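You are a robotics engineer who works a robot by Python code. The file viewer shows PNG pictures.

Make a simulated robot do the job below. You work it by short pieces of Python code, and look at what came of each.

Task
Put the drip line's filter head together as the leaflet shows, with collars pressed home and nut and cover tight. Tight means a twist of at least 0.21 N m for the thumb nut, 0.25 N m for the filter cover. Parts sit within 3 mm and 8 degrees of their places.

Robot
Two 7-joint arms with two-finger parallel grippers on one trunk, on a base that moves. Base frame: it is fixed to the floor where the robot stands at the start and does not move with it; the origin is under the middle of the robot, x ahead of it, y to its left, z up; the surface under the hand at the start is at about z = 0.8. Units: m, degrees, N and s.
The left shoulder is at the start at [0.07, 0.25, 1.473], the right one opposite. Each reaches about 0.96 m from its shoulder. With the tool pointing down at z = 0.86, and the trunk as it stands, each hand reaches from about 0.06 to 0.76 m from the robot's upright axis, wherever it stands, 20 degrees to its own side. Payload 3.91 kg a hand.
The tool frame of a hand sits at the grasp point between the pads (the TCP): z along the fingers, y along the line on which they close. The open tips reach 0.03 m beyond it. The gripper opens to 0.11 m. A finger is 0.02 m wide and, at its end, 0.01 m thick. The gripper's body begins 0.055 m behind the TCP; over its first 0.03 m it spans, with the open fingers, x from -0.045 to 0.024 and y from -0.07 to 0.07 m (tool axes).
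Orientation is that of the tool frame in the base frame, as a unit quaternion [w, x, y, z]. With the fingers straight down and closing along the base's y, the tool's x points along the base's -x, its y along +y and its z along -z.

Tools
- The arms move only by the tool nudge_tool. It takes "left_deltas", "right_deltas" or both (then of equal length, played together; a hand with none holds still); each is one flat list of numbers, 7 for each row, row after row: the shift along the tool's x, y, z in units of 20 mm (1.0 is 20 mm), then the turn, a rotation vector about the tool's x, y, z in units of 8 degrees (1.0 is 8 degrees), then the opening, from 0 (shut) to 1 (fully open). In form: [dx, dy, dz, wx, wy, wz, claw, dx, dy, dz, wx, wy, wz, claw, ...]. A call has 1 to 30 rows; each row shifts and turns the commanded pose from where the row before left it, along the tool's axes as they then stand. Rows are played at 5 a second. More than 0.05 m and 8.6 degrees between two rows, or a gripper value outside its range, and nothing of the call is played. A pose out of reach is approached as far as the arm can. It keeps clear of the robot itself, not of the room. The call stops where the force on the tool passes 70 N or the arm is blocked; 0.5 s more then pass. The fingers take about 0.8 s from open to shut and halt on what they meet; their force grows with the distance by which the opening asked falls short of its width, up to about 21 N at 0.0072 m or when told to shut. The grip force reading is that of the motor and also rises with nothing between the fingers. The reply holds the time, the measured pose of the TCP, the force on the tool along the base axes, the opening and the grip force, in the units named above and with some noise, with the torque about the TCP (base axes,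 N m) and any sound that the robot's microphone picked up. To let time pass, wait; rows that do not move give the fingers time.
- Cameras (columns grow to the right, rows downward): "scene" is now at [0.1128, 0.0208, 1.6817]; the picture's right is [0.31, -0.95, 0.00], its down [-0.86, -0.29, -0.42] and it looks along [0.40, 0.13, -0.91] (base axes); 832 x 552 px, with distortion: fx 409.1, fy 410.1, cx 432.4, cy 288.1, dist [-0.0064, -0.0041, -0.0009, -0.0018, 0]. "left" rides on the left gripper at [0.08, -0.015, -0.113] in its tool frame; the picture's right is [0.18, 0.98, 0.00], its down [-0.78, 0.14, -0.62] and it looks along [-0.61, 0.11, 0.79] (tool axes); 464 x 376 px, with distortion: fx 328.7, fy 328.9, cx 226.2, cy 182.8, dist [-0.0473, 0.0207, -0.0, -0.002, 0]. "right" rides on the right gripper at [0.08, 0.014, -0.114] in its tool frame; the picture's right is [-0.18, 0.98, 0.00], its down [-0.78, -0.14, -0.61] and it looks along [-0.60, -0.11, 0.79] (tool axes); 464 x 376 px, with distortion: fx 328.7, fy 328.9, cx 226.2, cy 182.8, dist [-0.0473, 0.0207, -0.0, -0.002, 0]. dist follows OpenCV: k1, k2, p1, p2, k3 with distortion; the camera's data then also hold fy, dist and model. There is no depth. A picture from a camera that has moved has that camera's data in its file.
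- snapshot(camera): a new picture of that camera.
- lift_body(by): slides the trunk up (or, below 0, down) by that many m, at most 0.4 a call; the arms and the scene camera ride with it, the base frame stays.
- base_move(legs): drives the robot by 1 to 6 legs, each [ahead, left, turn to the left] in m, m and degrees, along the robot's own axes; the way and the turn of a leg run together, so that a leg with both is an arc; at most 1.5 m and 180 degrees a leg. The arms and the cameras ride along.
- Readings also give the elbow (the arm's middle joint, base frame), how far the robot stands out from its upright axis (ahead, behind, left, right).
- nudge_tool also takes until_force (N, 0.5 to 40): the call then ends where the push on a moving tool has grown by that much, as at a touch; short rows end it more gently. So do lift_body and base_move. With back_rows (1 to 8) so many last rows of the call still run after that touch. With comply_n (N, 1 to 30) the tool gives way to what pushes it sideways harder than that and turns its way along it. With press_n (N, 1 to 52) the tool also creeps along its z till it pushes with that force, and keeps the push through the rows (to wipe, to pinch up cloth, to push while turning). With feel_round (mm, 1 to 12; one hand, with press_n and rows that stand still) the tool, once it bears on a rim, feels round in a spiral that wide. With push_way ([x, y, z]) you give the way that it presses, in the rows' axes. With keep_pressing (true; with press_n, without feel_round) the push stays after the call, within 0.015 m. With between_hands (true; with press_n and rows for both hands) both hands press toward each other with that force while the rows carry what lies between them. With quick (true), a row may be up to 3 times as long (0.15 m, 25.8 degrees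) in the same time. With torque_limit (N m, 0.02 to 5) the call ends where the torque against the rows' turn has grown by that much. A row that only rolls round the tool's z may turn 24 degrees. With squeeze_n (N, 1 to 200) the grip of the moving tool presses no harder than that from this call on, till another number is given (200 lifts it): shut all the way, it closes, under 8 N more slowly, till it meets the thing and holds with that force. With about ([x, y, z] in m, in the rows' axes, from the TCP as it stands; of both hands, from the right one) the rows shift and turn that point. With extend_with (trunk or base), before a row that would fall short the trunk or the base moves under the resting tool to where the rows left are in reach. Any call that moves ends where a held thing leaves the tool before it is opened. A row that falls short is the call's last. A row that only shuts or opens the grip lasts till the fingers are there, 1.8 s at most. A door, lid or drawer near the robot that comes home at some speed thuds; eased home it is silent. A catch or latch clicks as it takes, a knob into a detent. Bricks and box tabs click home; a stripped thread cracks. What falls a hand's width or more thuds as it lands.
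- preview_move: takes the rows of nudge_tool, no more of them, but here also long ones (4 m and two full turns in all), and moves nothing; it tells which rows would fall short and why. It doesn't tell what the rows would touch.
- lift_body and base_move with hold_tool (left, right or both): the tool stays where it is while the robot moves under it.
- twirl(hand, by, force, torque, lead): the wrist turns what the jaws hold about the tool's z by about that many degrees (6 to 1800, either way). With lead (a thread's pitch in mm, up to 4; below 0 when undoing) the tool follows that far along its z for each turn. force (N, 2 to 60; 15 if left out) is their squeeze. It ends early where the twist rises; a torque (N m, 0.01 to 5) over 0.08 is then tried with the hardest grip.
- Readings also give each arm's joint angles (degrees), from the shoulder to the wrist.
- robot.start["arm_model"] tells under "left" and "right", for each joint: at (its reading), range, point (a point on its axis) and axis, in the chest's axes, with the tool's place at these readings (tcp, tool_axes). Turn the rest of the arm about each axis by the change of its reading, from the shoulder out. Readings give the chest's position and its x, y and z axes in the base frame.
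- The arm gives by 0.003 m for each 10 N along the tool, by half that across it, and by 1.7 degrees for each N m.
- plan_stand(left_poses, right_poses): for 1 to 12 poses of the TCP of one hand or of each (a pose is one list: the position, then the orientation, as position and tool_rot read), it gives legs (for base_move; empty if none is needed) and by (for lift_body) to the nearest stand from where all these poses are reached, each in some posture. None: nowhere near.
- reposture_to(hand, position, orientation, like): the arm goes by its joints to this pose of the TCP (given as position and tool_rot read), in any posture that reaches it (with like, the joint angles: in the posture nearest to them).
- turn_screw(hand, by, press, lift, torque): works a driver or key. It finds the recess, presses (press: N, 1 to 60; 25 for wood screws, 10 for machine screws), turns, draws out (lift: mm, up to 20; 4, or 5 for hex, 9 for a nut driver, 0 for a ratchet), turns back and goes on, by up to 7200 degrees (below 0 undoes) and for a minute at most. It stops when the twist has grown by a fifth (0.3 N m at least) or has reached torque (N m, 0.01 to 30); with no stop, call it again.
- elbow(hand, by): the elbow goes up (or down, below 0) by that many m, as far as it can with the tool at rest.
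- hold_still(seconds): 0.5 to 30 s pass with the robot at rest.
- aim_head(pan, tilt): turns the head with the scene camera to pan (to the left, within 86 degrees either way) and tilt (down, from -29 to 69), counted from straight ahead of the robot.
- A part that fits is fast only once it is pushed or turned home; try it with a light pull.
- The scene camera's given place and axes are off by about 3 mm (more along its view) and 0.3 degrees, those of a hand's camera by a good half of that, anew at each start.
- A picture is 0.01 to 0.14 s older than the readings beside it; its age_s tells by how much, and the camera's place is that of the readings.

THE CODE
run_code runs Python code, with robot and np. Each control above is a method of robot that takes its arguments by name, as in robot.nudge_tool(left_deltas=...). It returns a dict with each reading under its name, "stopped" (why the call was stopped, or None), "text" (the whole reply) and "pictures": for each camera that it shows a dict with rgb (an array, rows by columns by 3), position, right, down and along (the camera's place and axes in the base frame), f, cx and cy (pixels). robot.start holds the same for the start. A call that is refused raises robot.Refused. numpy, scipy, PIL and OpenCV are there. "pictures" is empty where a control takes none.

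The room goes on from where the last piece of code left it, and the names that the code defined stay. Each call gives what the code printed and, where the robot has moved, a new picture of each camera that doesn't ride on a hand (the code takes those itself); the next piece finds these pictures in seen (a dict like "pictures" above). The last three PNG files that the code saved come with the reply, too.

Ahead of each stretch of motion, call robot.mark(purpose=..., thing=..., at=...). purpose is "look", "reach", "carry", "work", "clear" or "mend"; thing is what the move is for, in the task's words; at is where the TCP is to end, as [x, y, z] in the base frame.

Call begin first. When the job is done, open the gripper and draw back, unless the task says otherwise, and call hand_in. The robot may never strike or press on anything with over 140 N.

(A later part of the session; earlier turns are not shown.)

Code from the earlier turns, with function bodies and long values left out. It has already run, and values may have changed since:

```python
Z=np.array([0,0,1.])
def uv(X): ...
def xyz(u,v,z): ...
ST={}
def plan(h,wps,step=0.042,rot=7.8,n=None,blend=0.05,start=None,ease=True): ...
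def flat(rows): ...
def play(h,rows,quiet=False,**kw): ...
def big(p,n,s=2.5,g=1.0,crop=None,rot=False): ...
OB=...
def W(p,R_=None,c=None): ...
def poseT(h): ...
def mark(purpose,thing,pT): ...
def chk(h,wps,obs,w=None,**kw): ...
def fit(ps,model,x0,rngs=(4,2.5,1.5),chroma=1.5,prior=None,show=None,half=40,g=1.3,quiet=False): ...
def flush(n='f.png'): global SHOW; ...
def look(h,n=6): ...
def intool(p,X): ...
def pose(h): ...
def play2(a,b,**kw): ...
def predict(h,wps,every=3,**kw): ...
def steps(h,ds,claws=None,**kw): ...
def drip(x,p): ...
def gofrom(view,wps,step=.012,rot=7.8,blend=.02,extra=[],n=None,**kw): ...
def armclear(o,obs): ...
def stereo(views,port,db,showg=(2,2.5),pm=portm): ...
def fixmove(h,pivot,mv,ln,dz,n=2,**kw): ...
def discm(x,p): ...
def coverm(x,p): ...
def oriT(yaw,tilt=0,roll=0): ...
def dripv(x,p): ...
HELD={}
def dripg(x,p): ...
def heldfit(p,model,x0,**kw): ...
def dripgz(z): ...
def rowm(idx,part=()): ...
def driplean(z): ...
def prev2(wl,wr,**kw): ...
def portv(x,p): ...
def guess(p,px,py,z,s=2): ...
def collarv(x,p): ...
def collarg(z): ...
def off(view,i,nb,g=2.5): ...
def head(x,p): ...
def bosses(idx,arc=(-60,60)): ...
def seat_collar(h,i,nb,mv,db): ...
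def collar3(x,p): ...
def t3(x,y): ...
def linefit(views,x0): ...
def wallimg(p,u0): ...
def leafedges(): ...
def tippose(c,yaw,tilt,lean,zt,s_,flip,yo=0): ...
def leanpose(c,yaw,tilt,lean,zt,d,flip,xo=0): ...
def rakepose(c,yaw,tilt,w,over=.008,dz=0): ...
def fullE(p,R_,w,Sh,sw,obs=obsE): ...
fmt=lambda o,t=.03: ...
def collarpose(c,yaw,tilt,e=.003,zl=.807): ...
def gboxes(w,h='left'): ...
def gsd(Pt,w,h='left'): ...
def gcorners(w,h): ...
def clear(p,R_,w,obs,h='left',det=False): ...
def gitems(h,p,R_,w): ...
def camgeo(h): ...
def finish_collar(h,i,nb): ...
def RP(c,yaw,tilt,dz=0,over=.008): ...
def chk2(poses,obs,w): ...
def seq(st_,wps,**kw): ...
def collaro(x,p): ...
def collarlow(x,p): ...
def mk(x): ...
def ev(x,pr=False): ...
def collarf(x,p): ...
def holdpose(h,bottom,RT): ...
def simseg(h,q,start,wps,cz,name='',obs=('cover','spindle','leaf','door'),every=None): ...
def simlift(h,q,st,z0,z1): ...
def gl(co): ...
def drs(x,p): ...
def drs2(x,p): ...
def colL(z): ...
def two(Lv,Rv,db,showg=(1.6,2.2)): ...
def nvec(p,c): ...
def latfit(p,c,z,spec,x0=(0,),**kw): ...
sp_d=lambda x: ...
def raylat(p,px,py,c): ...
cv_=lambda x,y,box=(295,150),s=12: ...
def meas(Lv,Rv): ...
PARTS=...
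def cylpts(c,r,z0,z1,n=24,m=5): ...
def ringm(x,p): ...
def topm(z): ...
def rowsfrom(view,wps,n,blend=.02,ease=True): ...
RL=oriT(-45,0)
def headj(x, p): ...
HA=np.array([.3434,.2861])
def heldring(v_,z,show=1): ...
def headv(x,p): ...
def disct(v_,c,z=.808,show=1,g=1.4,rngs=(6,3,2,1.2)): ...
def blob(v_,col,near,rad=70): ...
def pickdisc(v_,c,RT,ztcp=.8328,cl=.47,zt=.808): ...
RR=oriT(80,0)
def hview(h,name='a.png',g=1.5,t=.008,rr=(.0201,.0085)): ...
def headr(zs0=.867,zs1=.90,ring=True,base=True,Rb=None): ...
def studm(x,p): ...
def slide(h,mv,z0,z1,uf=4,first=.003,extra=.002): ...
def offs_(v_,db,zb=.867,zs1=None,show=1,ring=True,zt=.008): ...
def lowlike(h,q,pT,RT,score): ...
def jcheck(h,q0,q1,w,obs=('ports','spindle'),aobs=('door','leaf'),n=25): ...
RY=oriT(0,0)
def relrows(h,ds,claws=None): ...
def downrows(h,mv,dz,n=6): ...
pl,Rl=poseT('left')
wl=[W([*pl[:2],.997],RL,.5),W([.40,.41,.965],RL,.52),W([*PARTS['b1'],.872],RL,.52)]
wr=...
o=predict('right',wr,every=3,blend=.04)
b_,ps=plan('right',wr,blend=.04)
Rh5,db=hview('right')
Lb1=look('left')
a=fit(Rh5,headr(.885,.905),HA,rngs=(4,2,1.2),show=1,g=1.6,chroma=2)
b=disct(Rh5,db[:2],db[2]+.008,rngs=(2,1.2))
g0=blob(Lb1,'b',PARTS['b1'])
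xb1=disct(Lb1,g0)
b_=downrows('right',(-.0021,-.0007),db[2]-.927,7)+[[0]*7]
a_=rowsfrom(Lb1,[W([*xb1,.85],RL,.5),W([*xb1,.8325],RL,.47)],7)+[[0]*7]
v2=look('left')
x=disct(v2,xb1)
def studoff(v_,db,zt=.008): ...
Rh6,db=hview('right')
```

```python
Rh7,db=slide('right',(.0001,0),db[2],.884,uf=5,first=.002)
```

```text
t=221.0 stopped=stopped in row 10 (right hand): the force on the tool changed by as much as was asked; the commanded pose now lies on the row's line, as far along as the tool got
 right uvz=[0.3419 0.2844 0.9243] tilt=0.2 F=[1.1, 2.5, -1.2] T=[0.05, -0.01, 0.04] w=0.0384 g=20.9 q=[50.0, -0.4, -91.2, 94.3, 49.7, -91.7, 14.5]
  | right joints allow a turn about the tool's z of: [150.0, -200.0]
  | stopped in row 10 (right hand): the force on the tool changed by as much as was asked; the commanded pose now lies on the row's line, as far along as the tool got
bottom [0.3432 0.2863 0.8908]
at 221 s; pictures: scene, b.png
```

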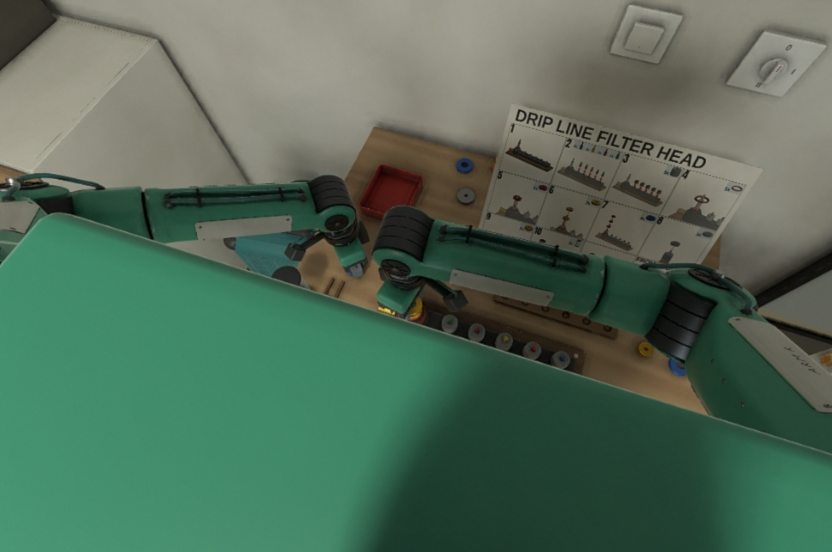

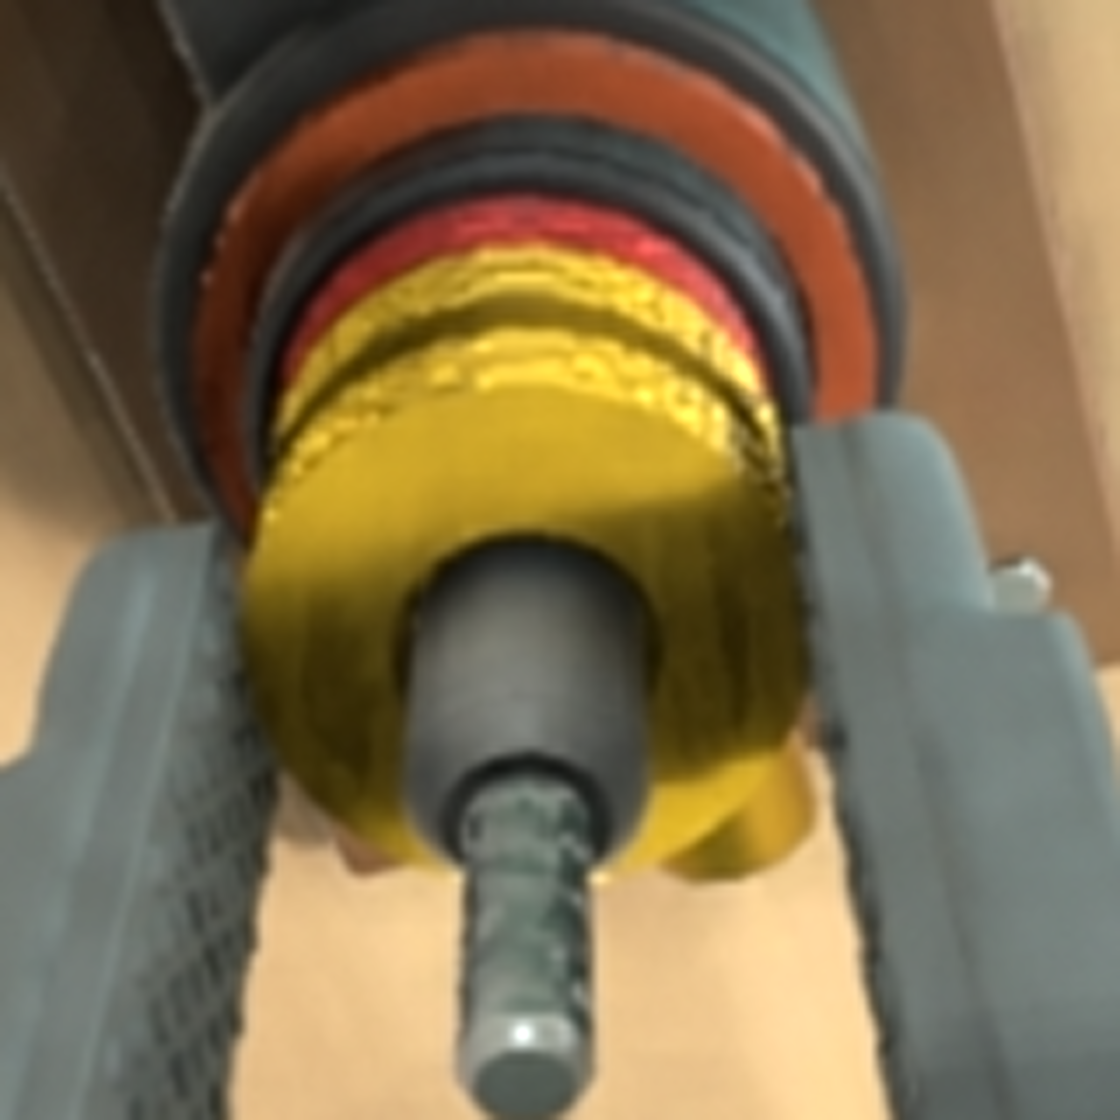

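```python
rows=relrows('right',[[.0002,.0008,-.002],[0,0,-.0025],[0,0,-.0015],[0,0,-.001]])+[[0]*6+[.47]]
r=play('right',rows,until_force=5,back_rows=1)
v_=look('right');big(v_,'b.png',7,1.7,(150,50,310,210));print(uv(v_['tp']))
pr,Rr=poseT('right');q0=ST['right_joint angles'];st_=pose('right')
for um,yw,tl in [(.30,0,0),(.30,-20,0),(.30,-40,0),(.30,-20,10),(.28,-30,0)]:
    wr=[W(pr+[0,0,.03],RR,.47),W([.328,.21,.95],oriT(72,0),.5),W([um,.05,.94],oriT(yw+20,0),.52),W([um+.03,-.12,.915],oriT(yw,tl),.52),W([*PARTS['b3'],.872],oriT(yw,tl),.52),W([*PARTS['b3'],.832],oriT(yw,tl),.52)]
    simseg('right',q0,st_,wr,1.371,str((um,yw,tl)),obs=('door',));chk('right',wr,['door','nut'])
```

```text
t=222.4 stopped=None
 right uvz=[0.3427 0.2842 0.917 ] tilt=0.1 F=[-0.4, 0.0, 0.5] T=[0.01, -0.03, -0.01] w=0.0514 g=0.1 q=[49.6, -0.4, -91.5, 93.4, 49.4, -91.1, 14.0]
  | right joints allow a turn about the tool's z of: [150.0, -200.0]
[0.3438 0.285  0.9162]
(0.3, 0, 0) [ 31.  59. -68. 100.  55. -66.  43.] elbow [ 0.164 -0.449  1.184] margin 16 err 0.000 {'door': 22}
clearance {'table': 2.0, 'nut': 14.8}
(0.3, -20, 0) [ 25.  58. -61. 100.  53. -69.  61.] elbow [ 0.151 -0.444  1.168] margin 14 err 0.000 {'door': 25}
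clearance {'table': 2.0, 'nut': 15.3}
(0.3, -40, 0) [ 20.  56. -53. 100.  51. -72.  78.] elbow [ 0.136 -0.437  1.15 ] margin 11 err 0.000 {'door': 29}
clearance {'table': 2.0, 'nut': 16.8}
(0.3, -20, 10) [ 24.  60. -64. 105.  41. -63.  70.] elbow [ 0.142 -0.452  1.176] margin 14 err 0.000 {'door': 45}
clearance {'table': 0.7, 'nut': 15.8}
(0.28, -30, 0) [ 23.  57. -57. 100.  52. -70.  70.] elbow [ 0.145 -0.442  1.161] margin 12 err 0.000 {'door': 27}
clearance {'table': 2.0, 'nut': 14.7}
at 222 s; pictures: scene, b.png
```

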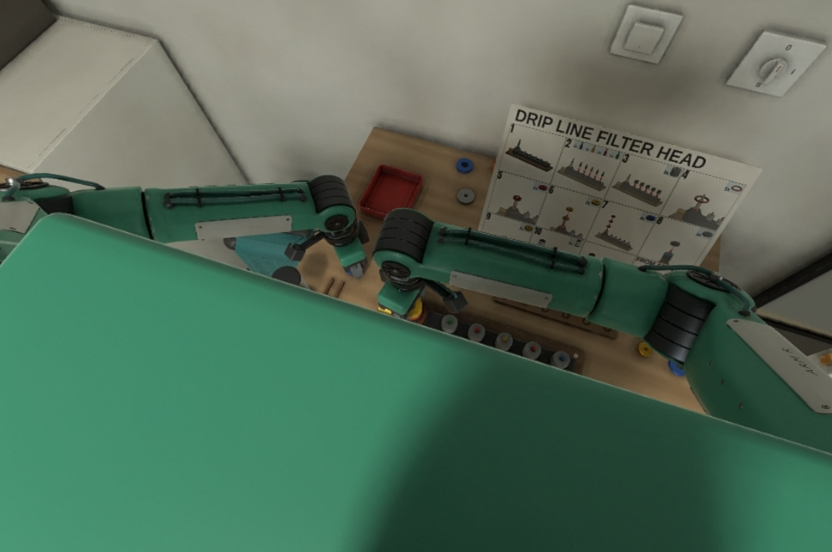

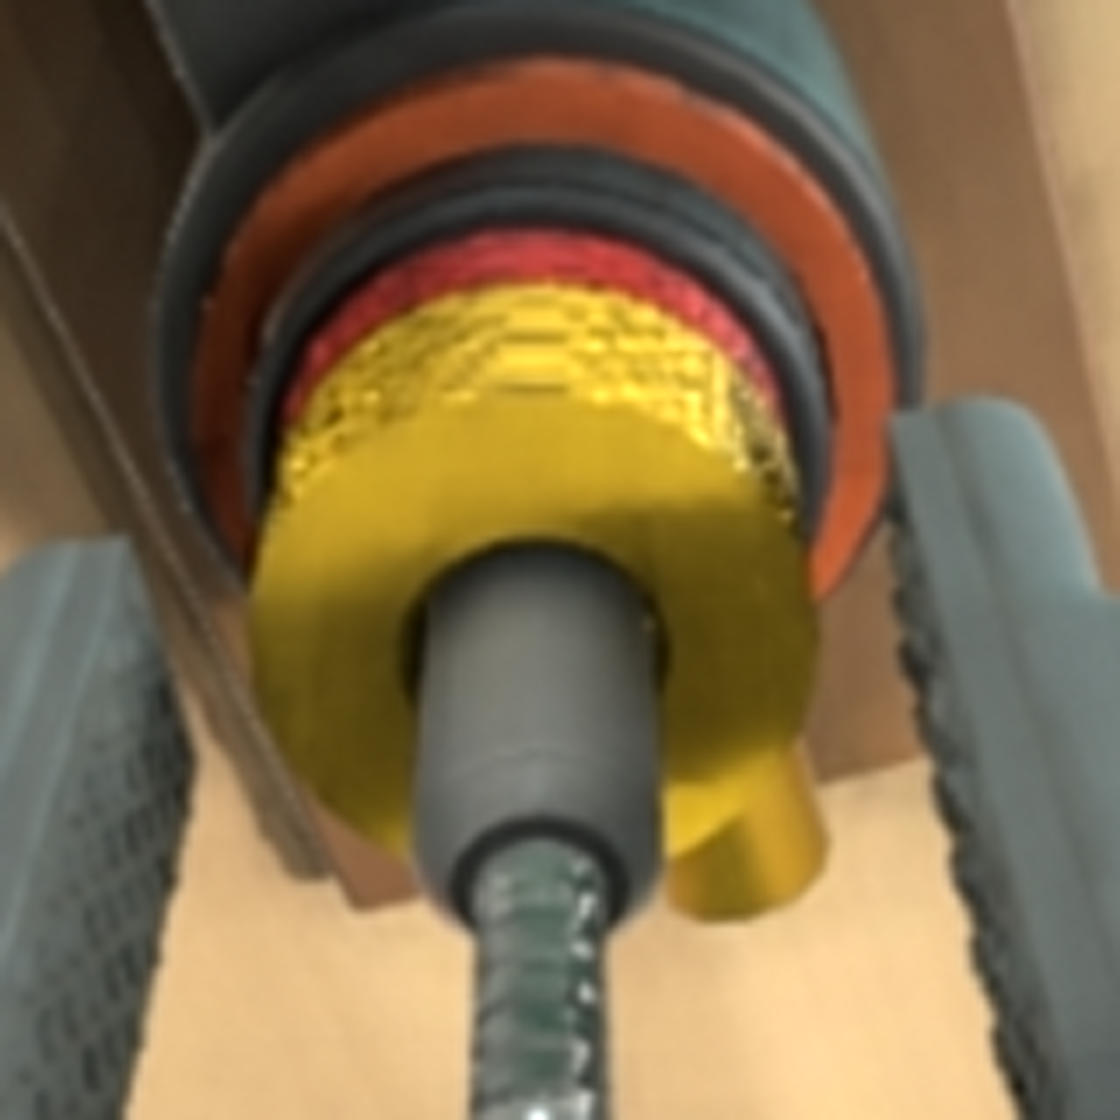

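```python
RB=oriT(-20,10)
def tippose(c,z,RT): return np.r_[c[0],c[1],z]-RT@[0,0,.03]
wr=[W(pr+[0,0,.03],RR,.47),W([.328,.21,.95],oriT(72,0),.5),W([.30,.05,.94],oriT(0,0),.52),W([.33,-.12,.915],RB,.52),W(tippose(PARTS['b3'],.843,RB),RB,.52)]
wl=[W([.421,.445,.88],RL,0),W([.39,.38,.99],RL,0),W(holdpose('left',[*HA,.9545],RL),RL,0)]
chk('right',wr,['spindle','ports','door'],blend=.03);o=predict('right',wr,every=5,blend=.03);armclear(o,['door'])
b_,_=plan('right',wr,blend=.03);a_,ps=plan('left',wl,n=len(b_)-3);a_=[[0]*7]*3+a_
print([np.round(uv(q+Q@HELD['left']),3) for q,Q,c in ps[-8:]])
t_=robot.preview_move(left_deltas=flat(a_),right_deltas=flat(b_))['text'];print(len(a_),t_)
if t_.startswith('every'):
    mark('carry','first blue disc to the spindle (right hand: on to the second blue disc)',[*HA,.927])
    r=play2(a_,b_)
    Lh8,db=hview('left');Rb=look('right');big(Rb,'b.png',2,1.4)
    def headonly(x,p): return xyz(x[0],x[1],0),Z,[('c',.0327,.8524,(-85,85)),('c',.0235,.8665,(-80,80))]
    a=fit(Lh8,headonly,HA,rngs=(3,2,1.2),show=1,g=2);b=disct(Lh8,db[:2],db[2]+.008,rngs=(2,1.2));print((a-b)*1000)
    g0=blob(Rb,'b',PARTS['b3']);xb3=disct(Rb,g0);flush()
```

```text
clearance {'table': 41.3, 'spindle': 17.6, 'ports': 9.6}
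0 [ 51.  -0. -90.  95.  51. -93.  14.] elbow [ 0.354 -0.087  1.122] wrist [0.343 0.283 1.129]
5 [ 44.  18. -85. 115.  46. -99.  44.] elbow [ 0.313 -0.212  1.095] wrist [0.319 0.156 1.137]
10 [  34.   29.  -76.  124.   40. -100.   73.] elbow [ 0.248 -0.29   1.079] wrist [0.304 0.073 1.131]
15 [ 24.  55. -67. 129.  33. -85.  86.] elbow [ 0.151 -0.426  1.152] wrist [ 0.299 -0.089  1.106]
20 [ 25.  63. -63. 110.  43. -66.  71.] elbow [ 0.137 -0.459  1.201] wrist [ 0.382 -0.22   1.06 ]
arm clearance {'door': 51}
[array([0.386, 0.376, 0.946]), array([0.38 , 0.363, 0.953]), array([0.373, 0.348, 0.955]), array([0.366, 0.333, 0.956]), array([0.359, 0.318, 0.955]), array([0.352, 0.303, 0.955]), array([0.346, 0.292, 0.955]), array([0.343, 0.286, 0.954])]
21 every row is in reach
t=227.8 stopped=None
 left uvz=[0.3447 0.2859 0.9888] tilt=0.2 F=[0.9, 1.1, -0.9] T=[0.01, 0.01, -0.01] w=0.0391 g=20.6 q=[40.3, 42.1, -71.6, 129.0, 51.3, -98.0, 33.0]
 right uvz=[ 0.4134 -0.2312  0.8772] tilt=10.1 F=[-0.9, -0.4, 0.1] T=[0.02, -0.03, -0.02] w=0.0564 g=0.1 q=[24.6, 63.7, -61.9, 111.5, 42.6, -66.7, 71.1]
  | left joints allow a turn about the tool's z of: [220.0, -150.0]
  | right joints allow a turn about the tool's z of: [180.0, -260.0]
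elbows [0.2491 0.643  1.1419] [ 0.1337 -0.4643  1.2017]
bottom [0.3441 0.2869 0.9555]
fit [0.3432 0.2865] med res 0.00
fit [0.3441 0.2868] med res 0.01
[-0.9123 -0.3496]
fit [ 0.4216 -0.2312] med res 0.07
at 228 s; pictures: scene, a.png, b.png, f.png
```

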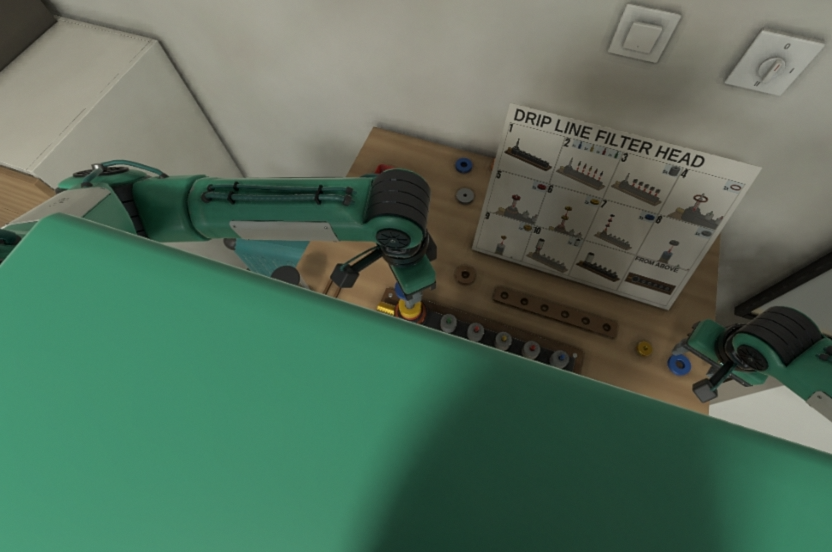

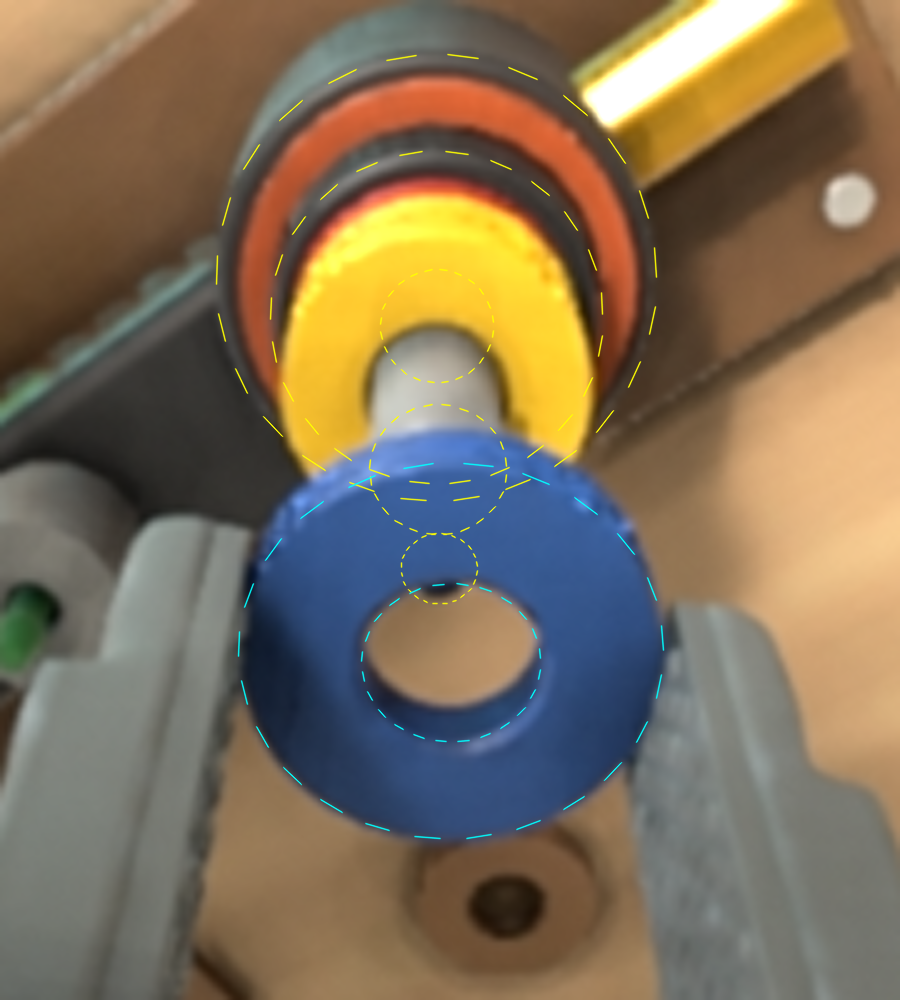

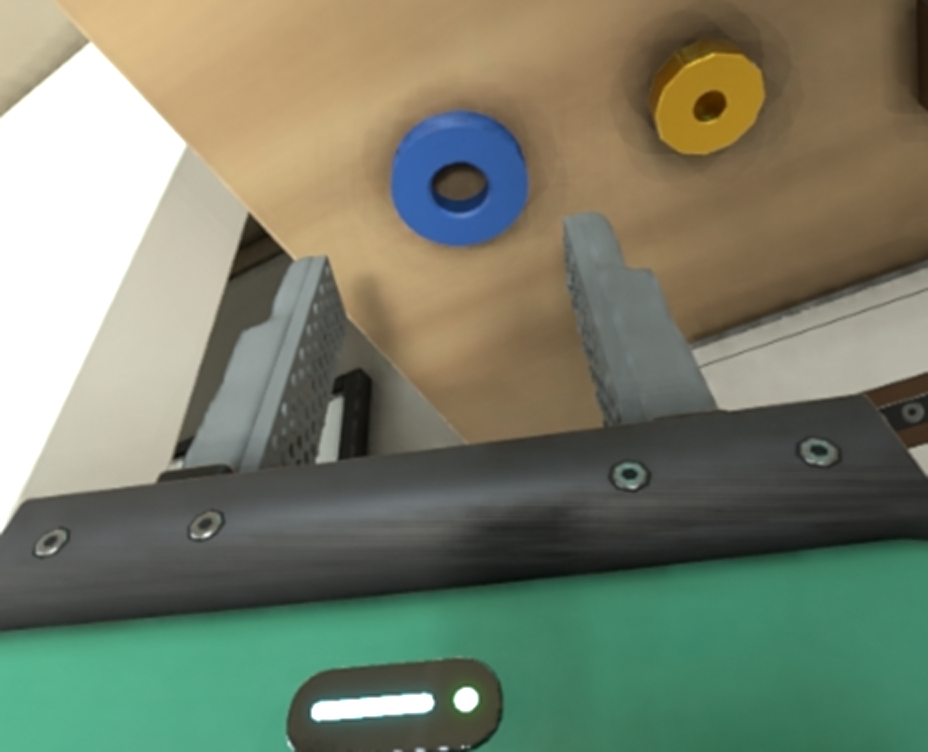

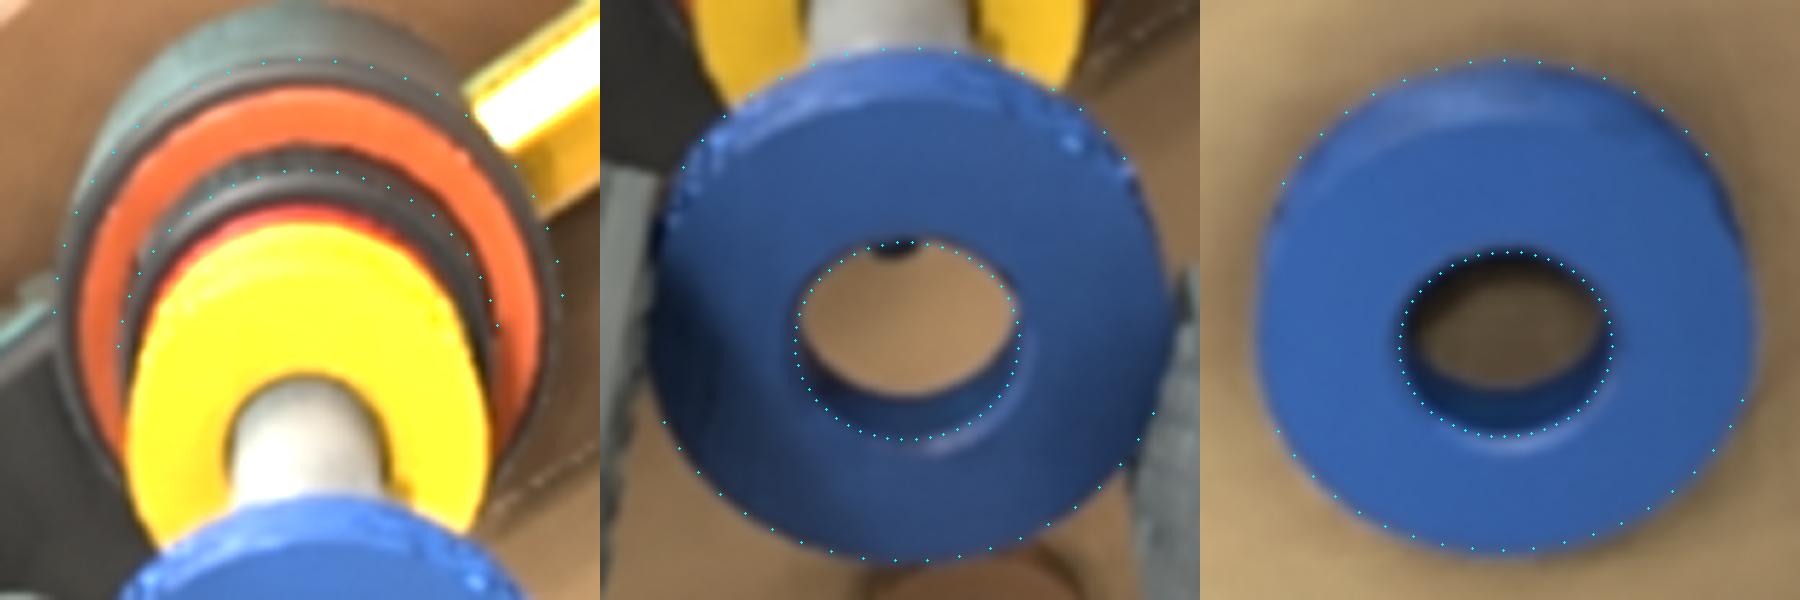

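```python
a_=downrows('left',a-b,db[2]-.927,7)
d=tippose(xb3,.8040,RB)-uv(Rb['tp']);d[2]=-.0405;print(d)
b_=relrows('right',[[d[0]/3,d[1]/3,d[2]*w_] if i<3 else [0,0,d[2]*w_] for i,w_ in enumerate([.14,.19,.19,.19,.15,.09,.05])],claws=[.52,.51,.5,.49,.48,.47,.47])
r=play2(a_,b_)
Rb2=look('right');x=disct(Rb2,xb3);print('tcp',uv(Rb2['tp']),'tip z',(Rb2['tp']+Rb2['tR']@[0,0,.03])[2],'in tool',intool(Rb2,xyz(*x,.804))*1000)
Lh9,db=hview('left');m1,m2=studoff(Lh9,db)
```

```text
[ 0.0038  0.0022 -0.0405]
t=229.8 stopped=None
 left uvz=[0.3437 0.2831 0.9587] tilt=0.2 F=[0.4, -0.3, -0.6] T=[-0.01, 0.03, -0.03] w=0.0391 g=21.1 q=[38.0, 41.7, -73.4, 126.0, 47.7, -94.7, 31.6]
 right uvz=[ 0.4162 -0.2284  0.8352] tilt=10.2 F=[-0.3, 1.1, -0.5] T=[0.0, -0.02, 0.0] w=0.0516 g=0.0 q=[23.6, 60.2, -64.0, 105.7, 40.0, -62.7, 70.8]
  | left joints allow a turn about the tool's z of: [240.0, -170.0]
  | right joints allow a turn about the tool's z of: [180.0, -280.0]
elbows [0.2418 0.6398 1.1321] [ 0.1409 -0.453   1.1821]
fit [ 0.4218 -0.2304] med res 0.00
tcp [ 0.416  -0.2279  0.8359] tip z 0.8063386211448685 in tool [-0.5779 -0.5066 32.4767]
bottom [0.3425 0.2839 0.9257]
fit [0.3425 0.2838] med res 0.00
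fit [0.3424 0.2849] med res 0.11
fit [0.3423 0.2848] med res 0.00
head [-0.1898  1.0094] stud [-0.1687  1.1113]
at 230 s; pictures: scene, a.png, f.png
```

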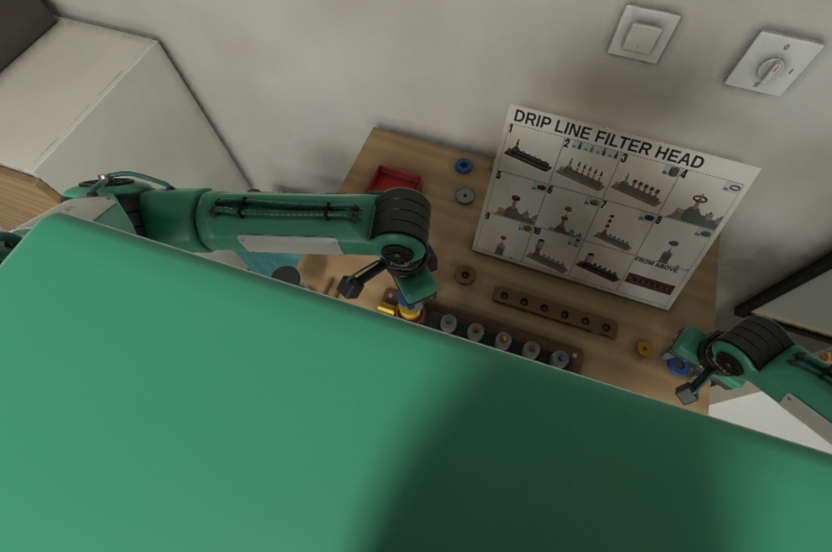

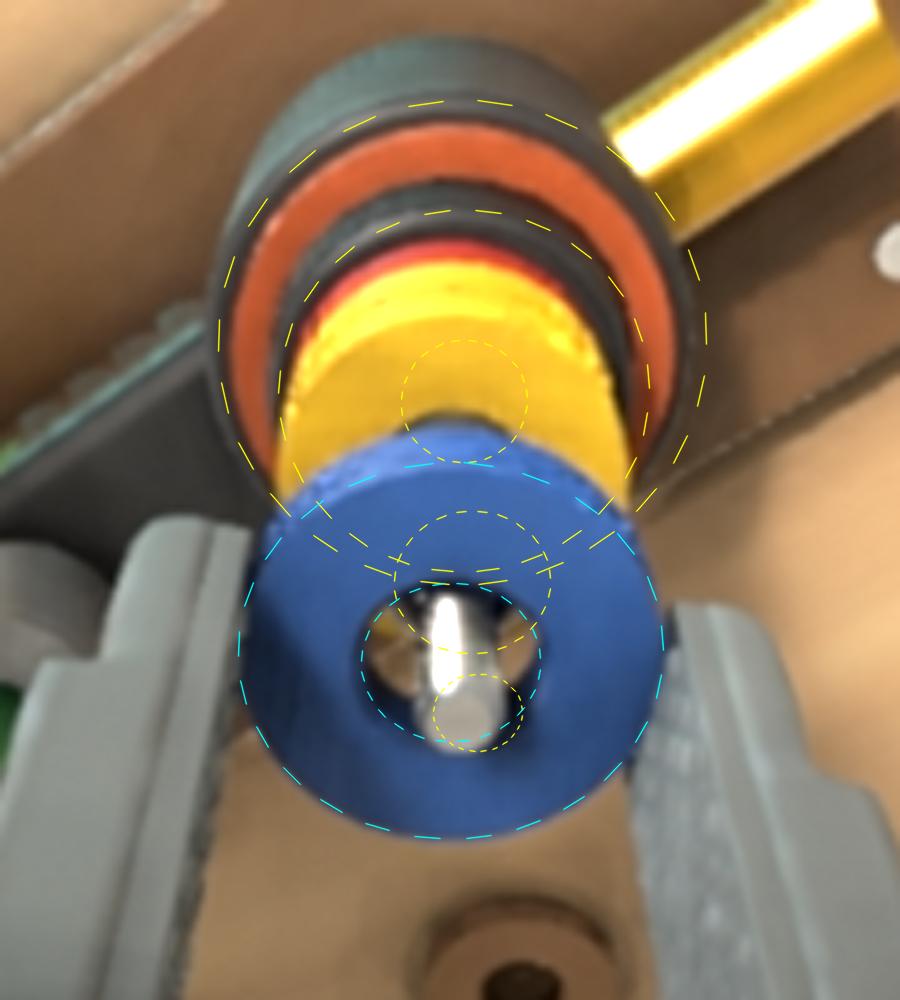

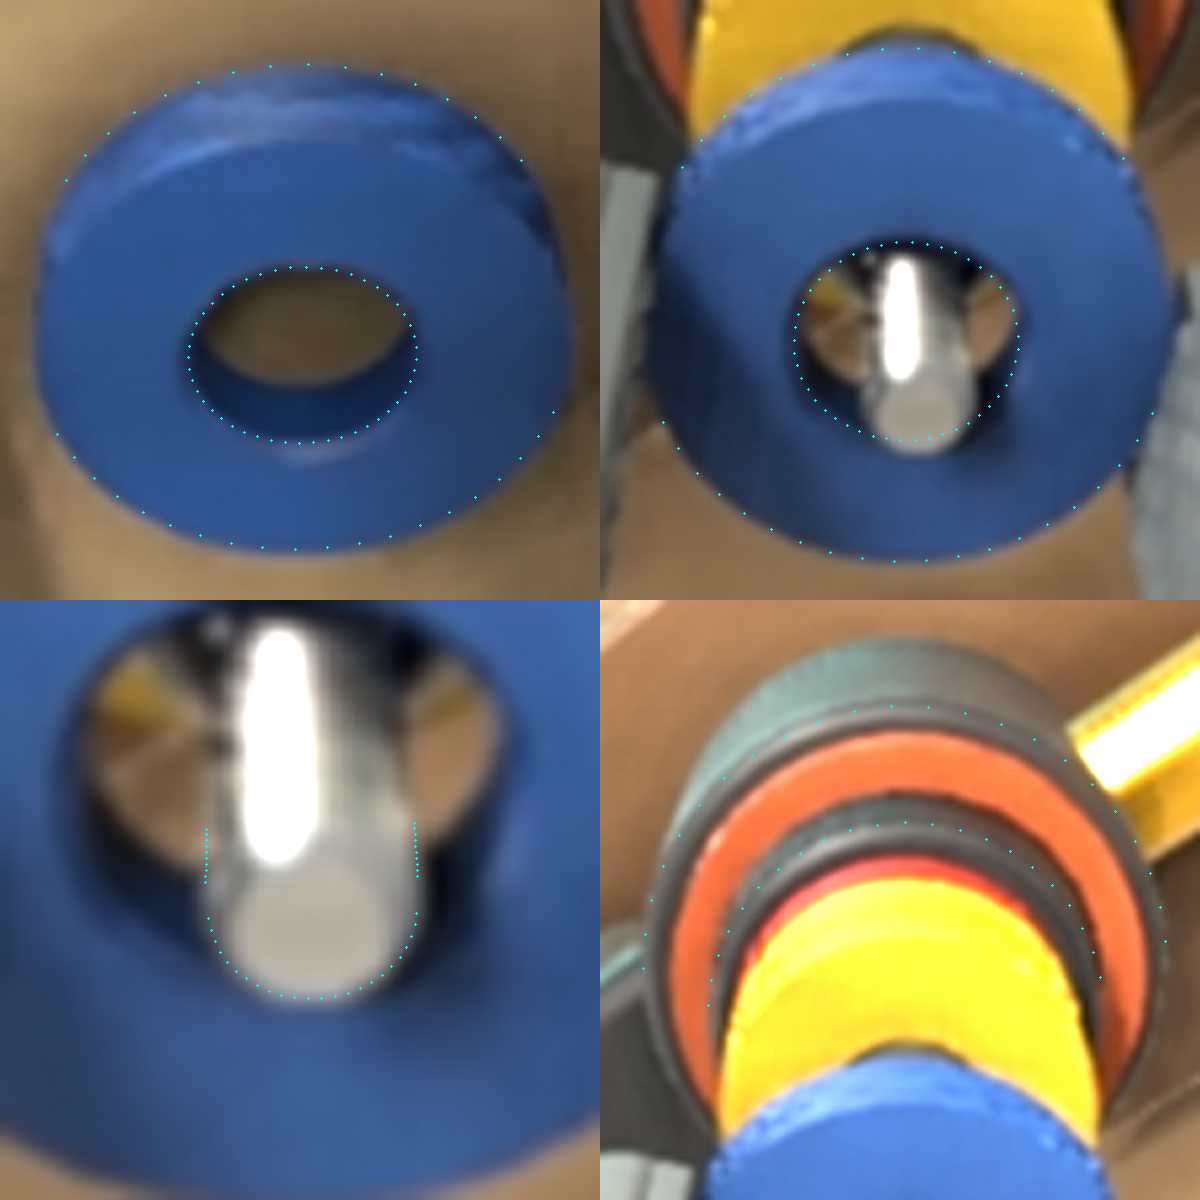

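```python
def sliderows(h,mv,z0,z1,first=.002,extra=.002):
    L_=z0-first-z1;n=max(1,int(np.ceil((L_-.002)/.005)))
    return relrows(h,[[mv[0],mv[1],-first]]+[[0,0,-(L_-.002)/n]]*n+[[0,0,-(.002+extra)/2]]*2)
a_=sliderows('left',(-.00015,.001),db[2],.8935)+[[0]*7]
b_=relrows('right',[[0,-.0003,-.0013],[0,0,-.001]]);b_+=[[0]*6+[.47]]*(len(a_)-3)+[[0]*7]
r=play2(a_,b_,until_force=5,back_rows=1)
v_=look('left');db=uv(v_['tp']+v_['tR']@HELD['left']);print('bottom',db);big(v_,'b.png',7,1.5,(150,50,310,210))
Rb3=look('right');x=disct(Rb3,xb3);HELD['right']=intool(Rb3,xyz(*x,.8));AXR=Rb3['tR'].T@Z;print('tcp',uv(Rb3['tp']),'tip z',(Rb3['tp']+Rb3['tR']@[0,0,.03])[2],HELD['right']*1000,AXR);flush()
```

```text
t=232.3 stopped=None
 left uvz=[0.3447 0.285  0.9499] tilt=0.2 F=[0.4, -0.3, 1.3] T=[-0.03, 0.0, -0.03] w=0.0391 g=21.4 q=[37.4, 41.8, -73.7, 125.0, 47.0, -93.7, 31.0]
 right uvz=[ 0.4174 -0.2293  0.832 ] tilt=10.0 F=[-0.7, 0.5, -0.6] T=[0.02, 0.0, -0.03] w=0.0384 g=20.9 q=[23.6, 59.9, -64.0, 105.2, 40.2, -62.4, 70.5]
  | left_mean force: [0.05, -0.73, 0.98]
  | right_mean force: [0.01, -0.19, 0.11]
  | left joints allow a turn about the tool's z of: [240.0, -170.0]
  | right joints allow a turn about the tool's z of: [180.0, -280.0]
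  | a touch in row 5; it went on from row 10
elbows [0.2385 0.6404 1.1288] [ 0.1411 -0.4506  1.1767]
bottom [0.3429 0.2856 0.9169]
fit [ 0.4223 -0.2308] med res 0.00
tcp [ 0.4175 -0.2291  0.832 ] tip z 0.8024952954498359 [ 0.5214 -0.1807 32.4406] [-0.1737  0.007  -0.9848]
at 232 s; pictures: scene, b.png, f.png
```

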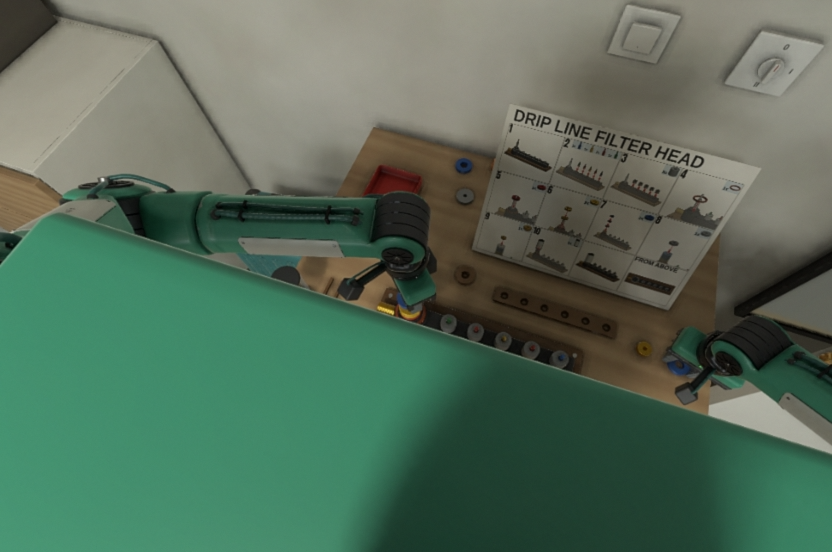

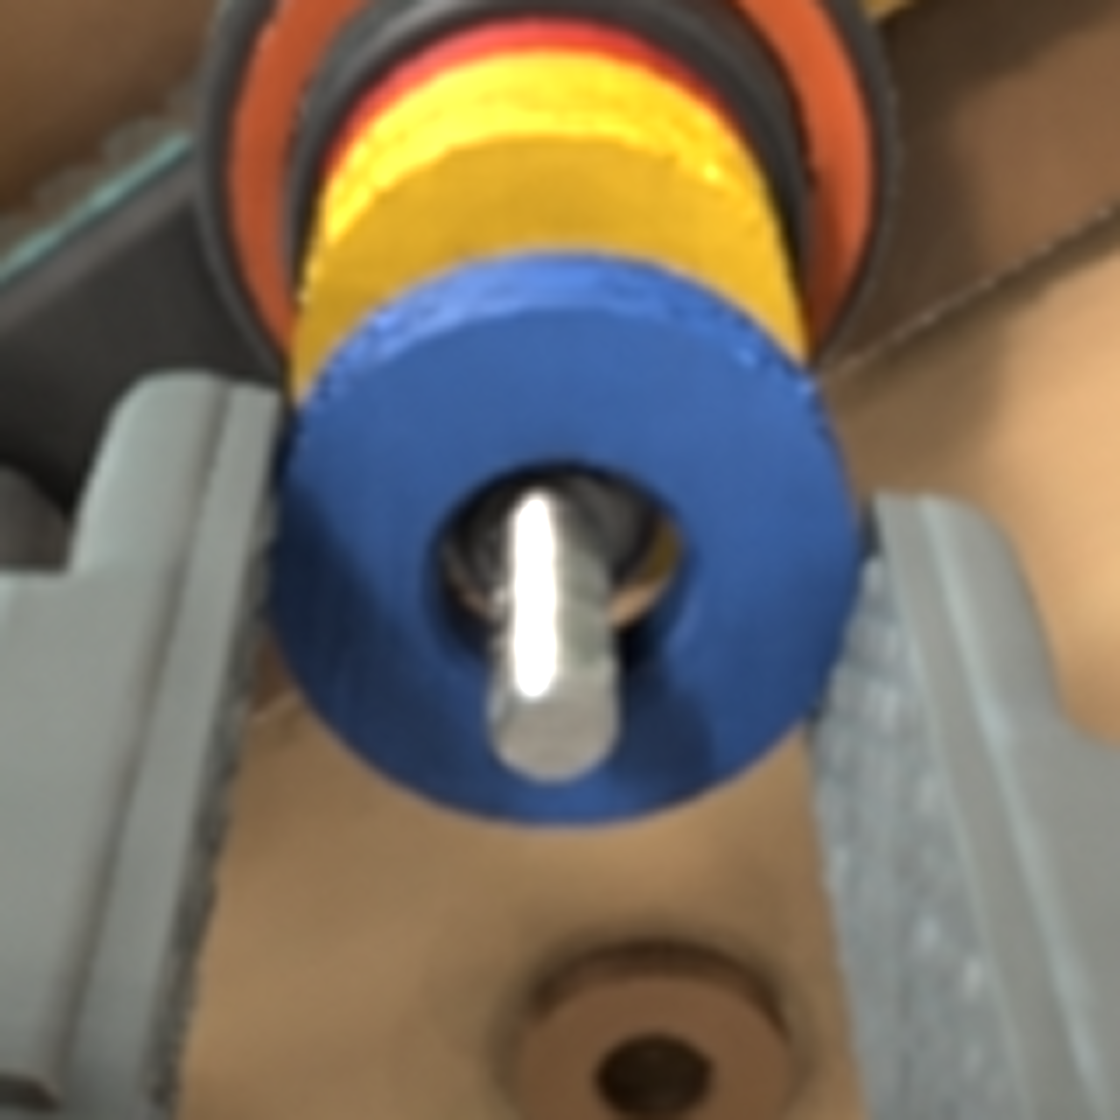

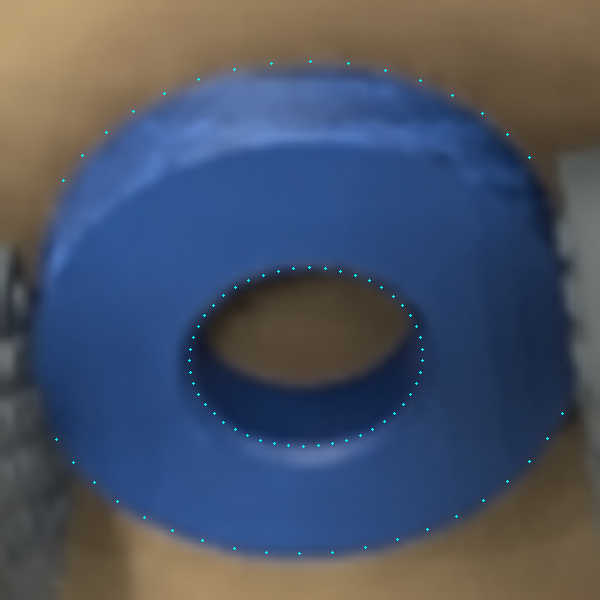

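```python
m1,m2=studoff(v_,db)
```

```text
fit [0.343  0.2856] med res 0.00
fit [0.342  0.2853] med res 0.06
fit [0.342  0.2855] med res 0.00
head [-0.9352 -0.0948] stud [-0.9626 -0.2226]
at 232 s; pictures: f.png
```

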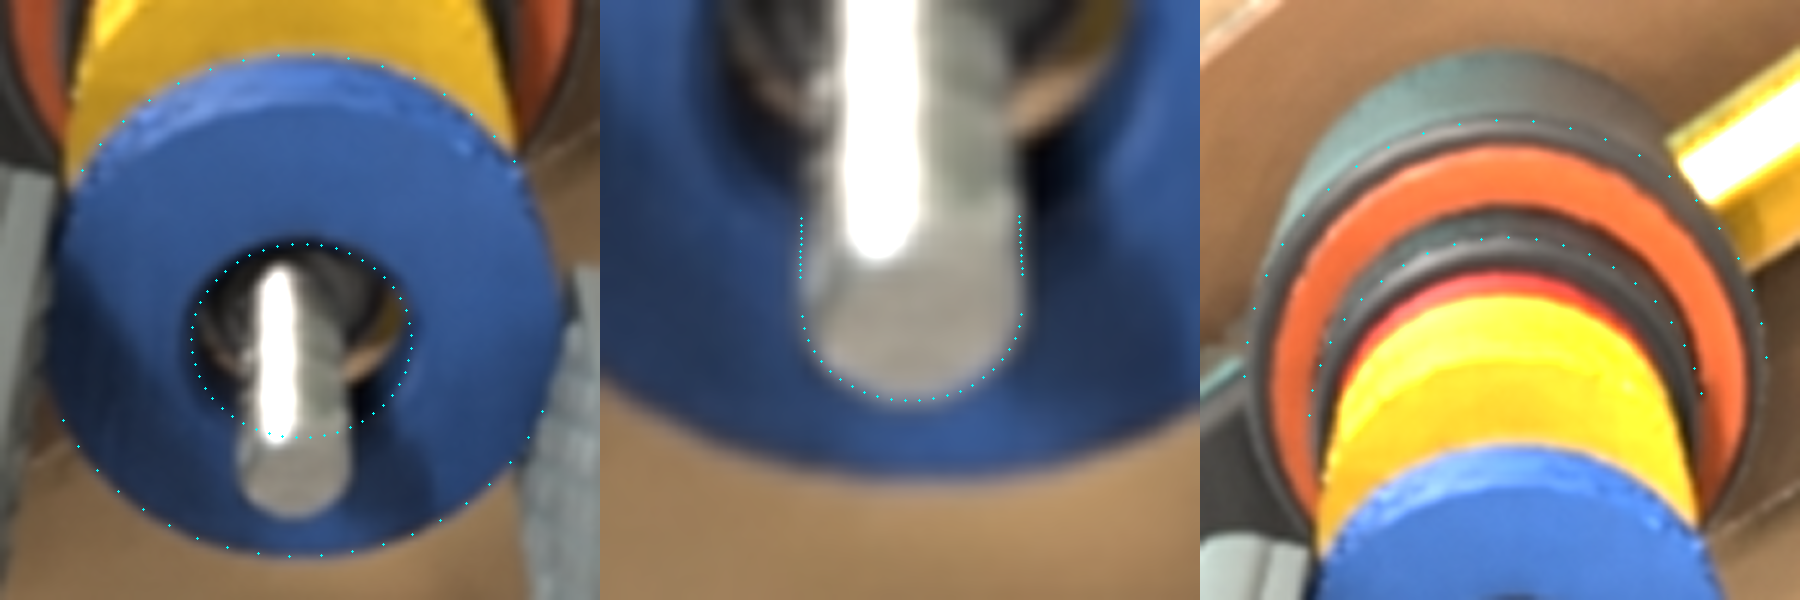

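```python
v_,db=slide('left',(-.0009,-.0003),db[2],.8935,uf=7,first=.0007)
```

```text
t=234.3 stopped=None
 left uvz=[0.3428 0.2849 0.9253] tilt=0.3 F=[1.8, 0.9, 4.7] T=[-0.01, -0.12, -0.01] w=0.0391 g=21.1 q=[35.7, 41.5, -74.9, 122.7, 44.4, -91.1, 30.1]
  | left joints allow a turn about the tool's z of: [240.0, -210.0]
bottom [0.3415 0.2865 0.8921]
at 234 s; pictures: scene, b.png
```

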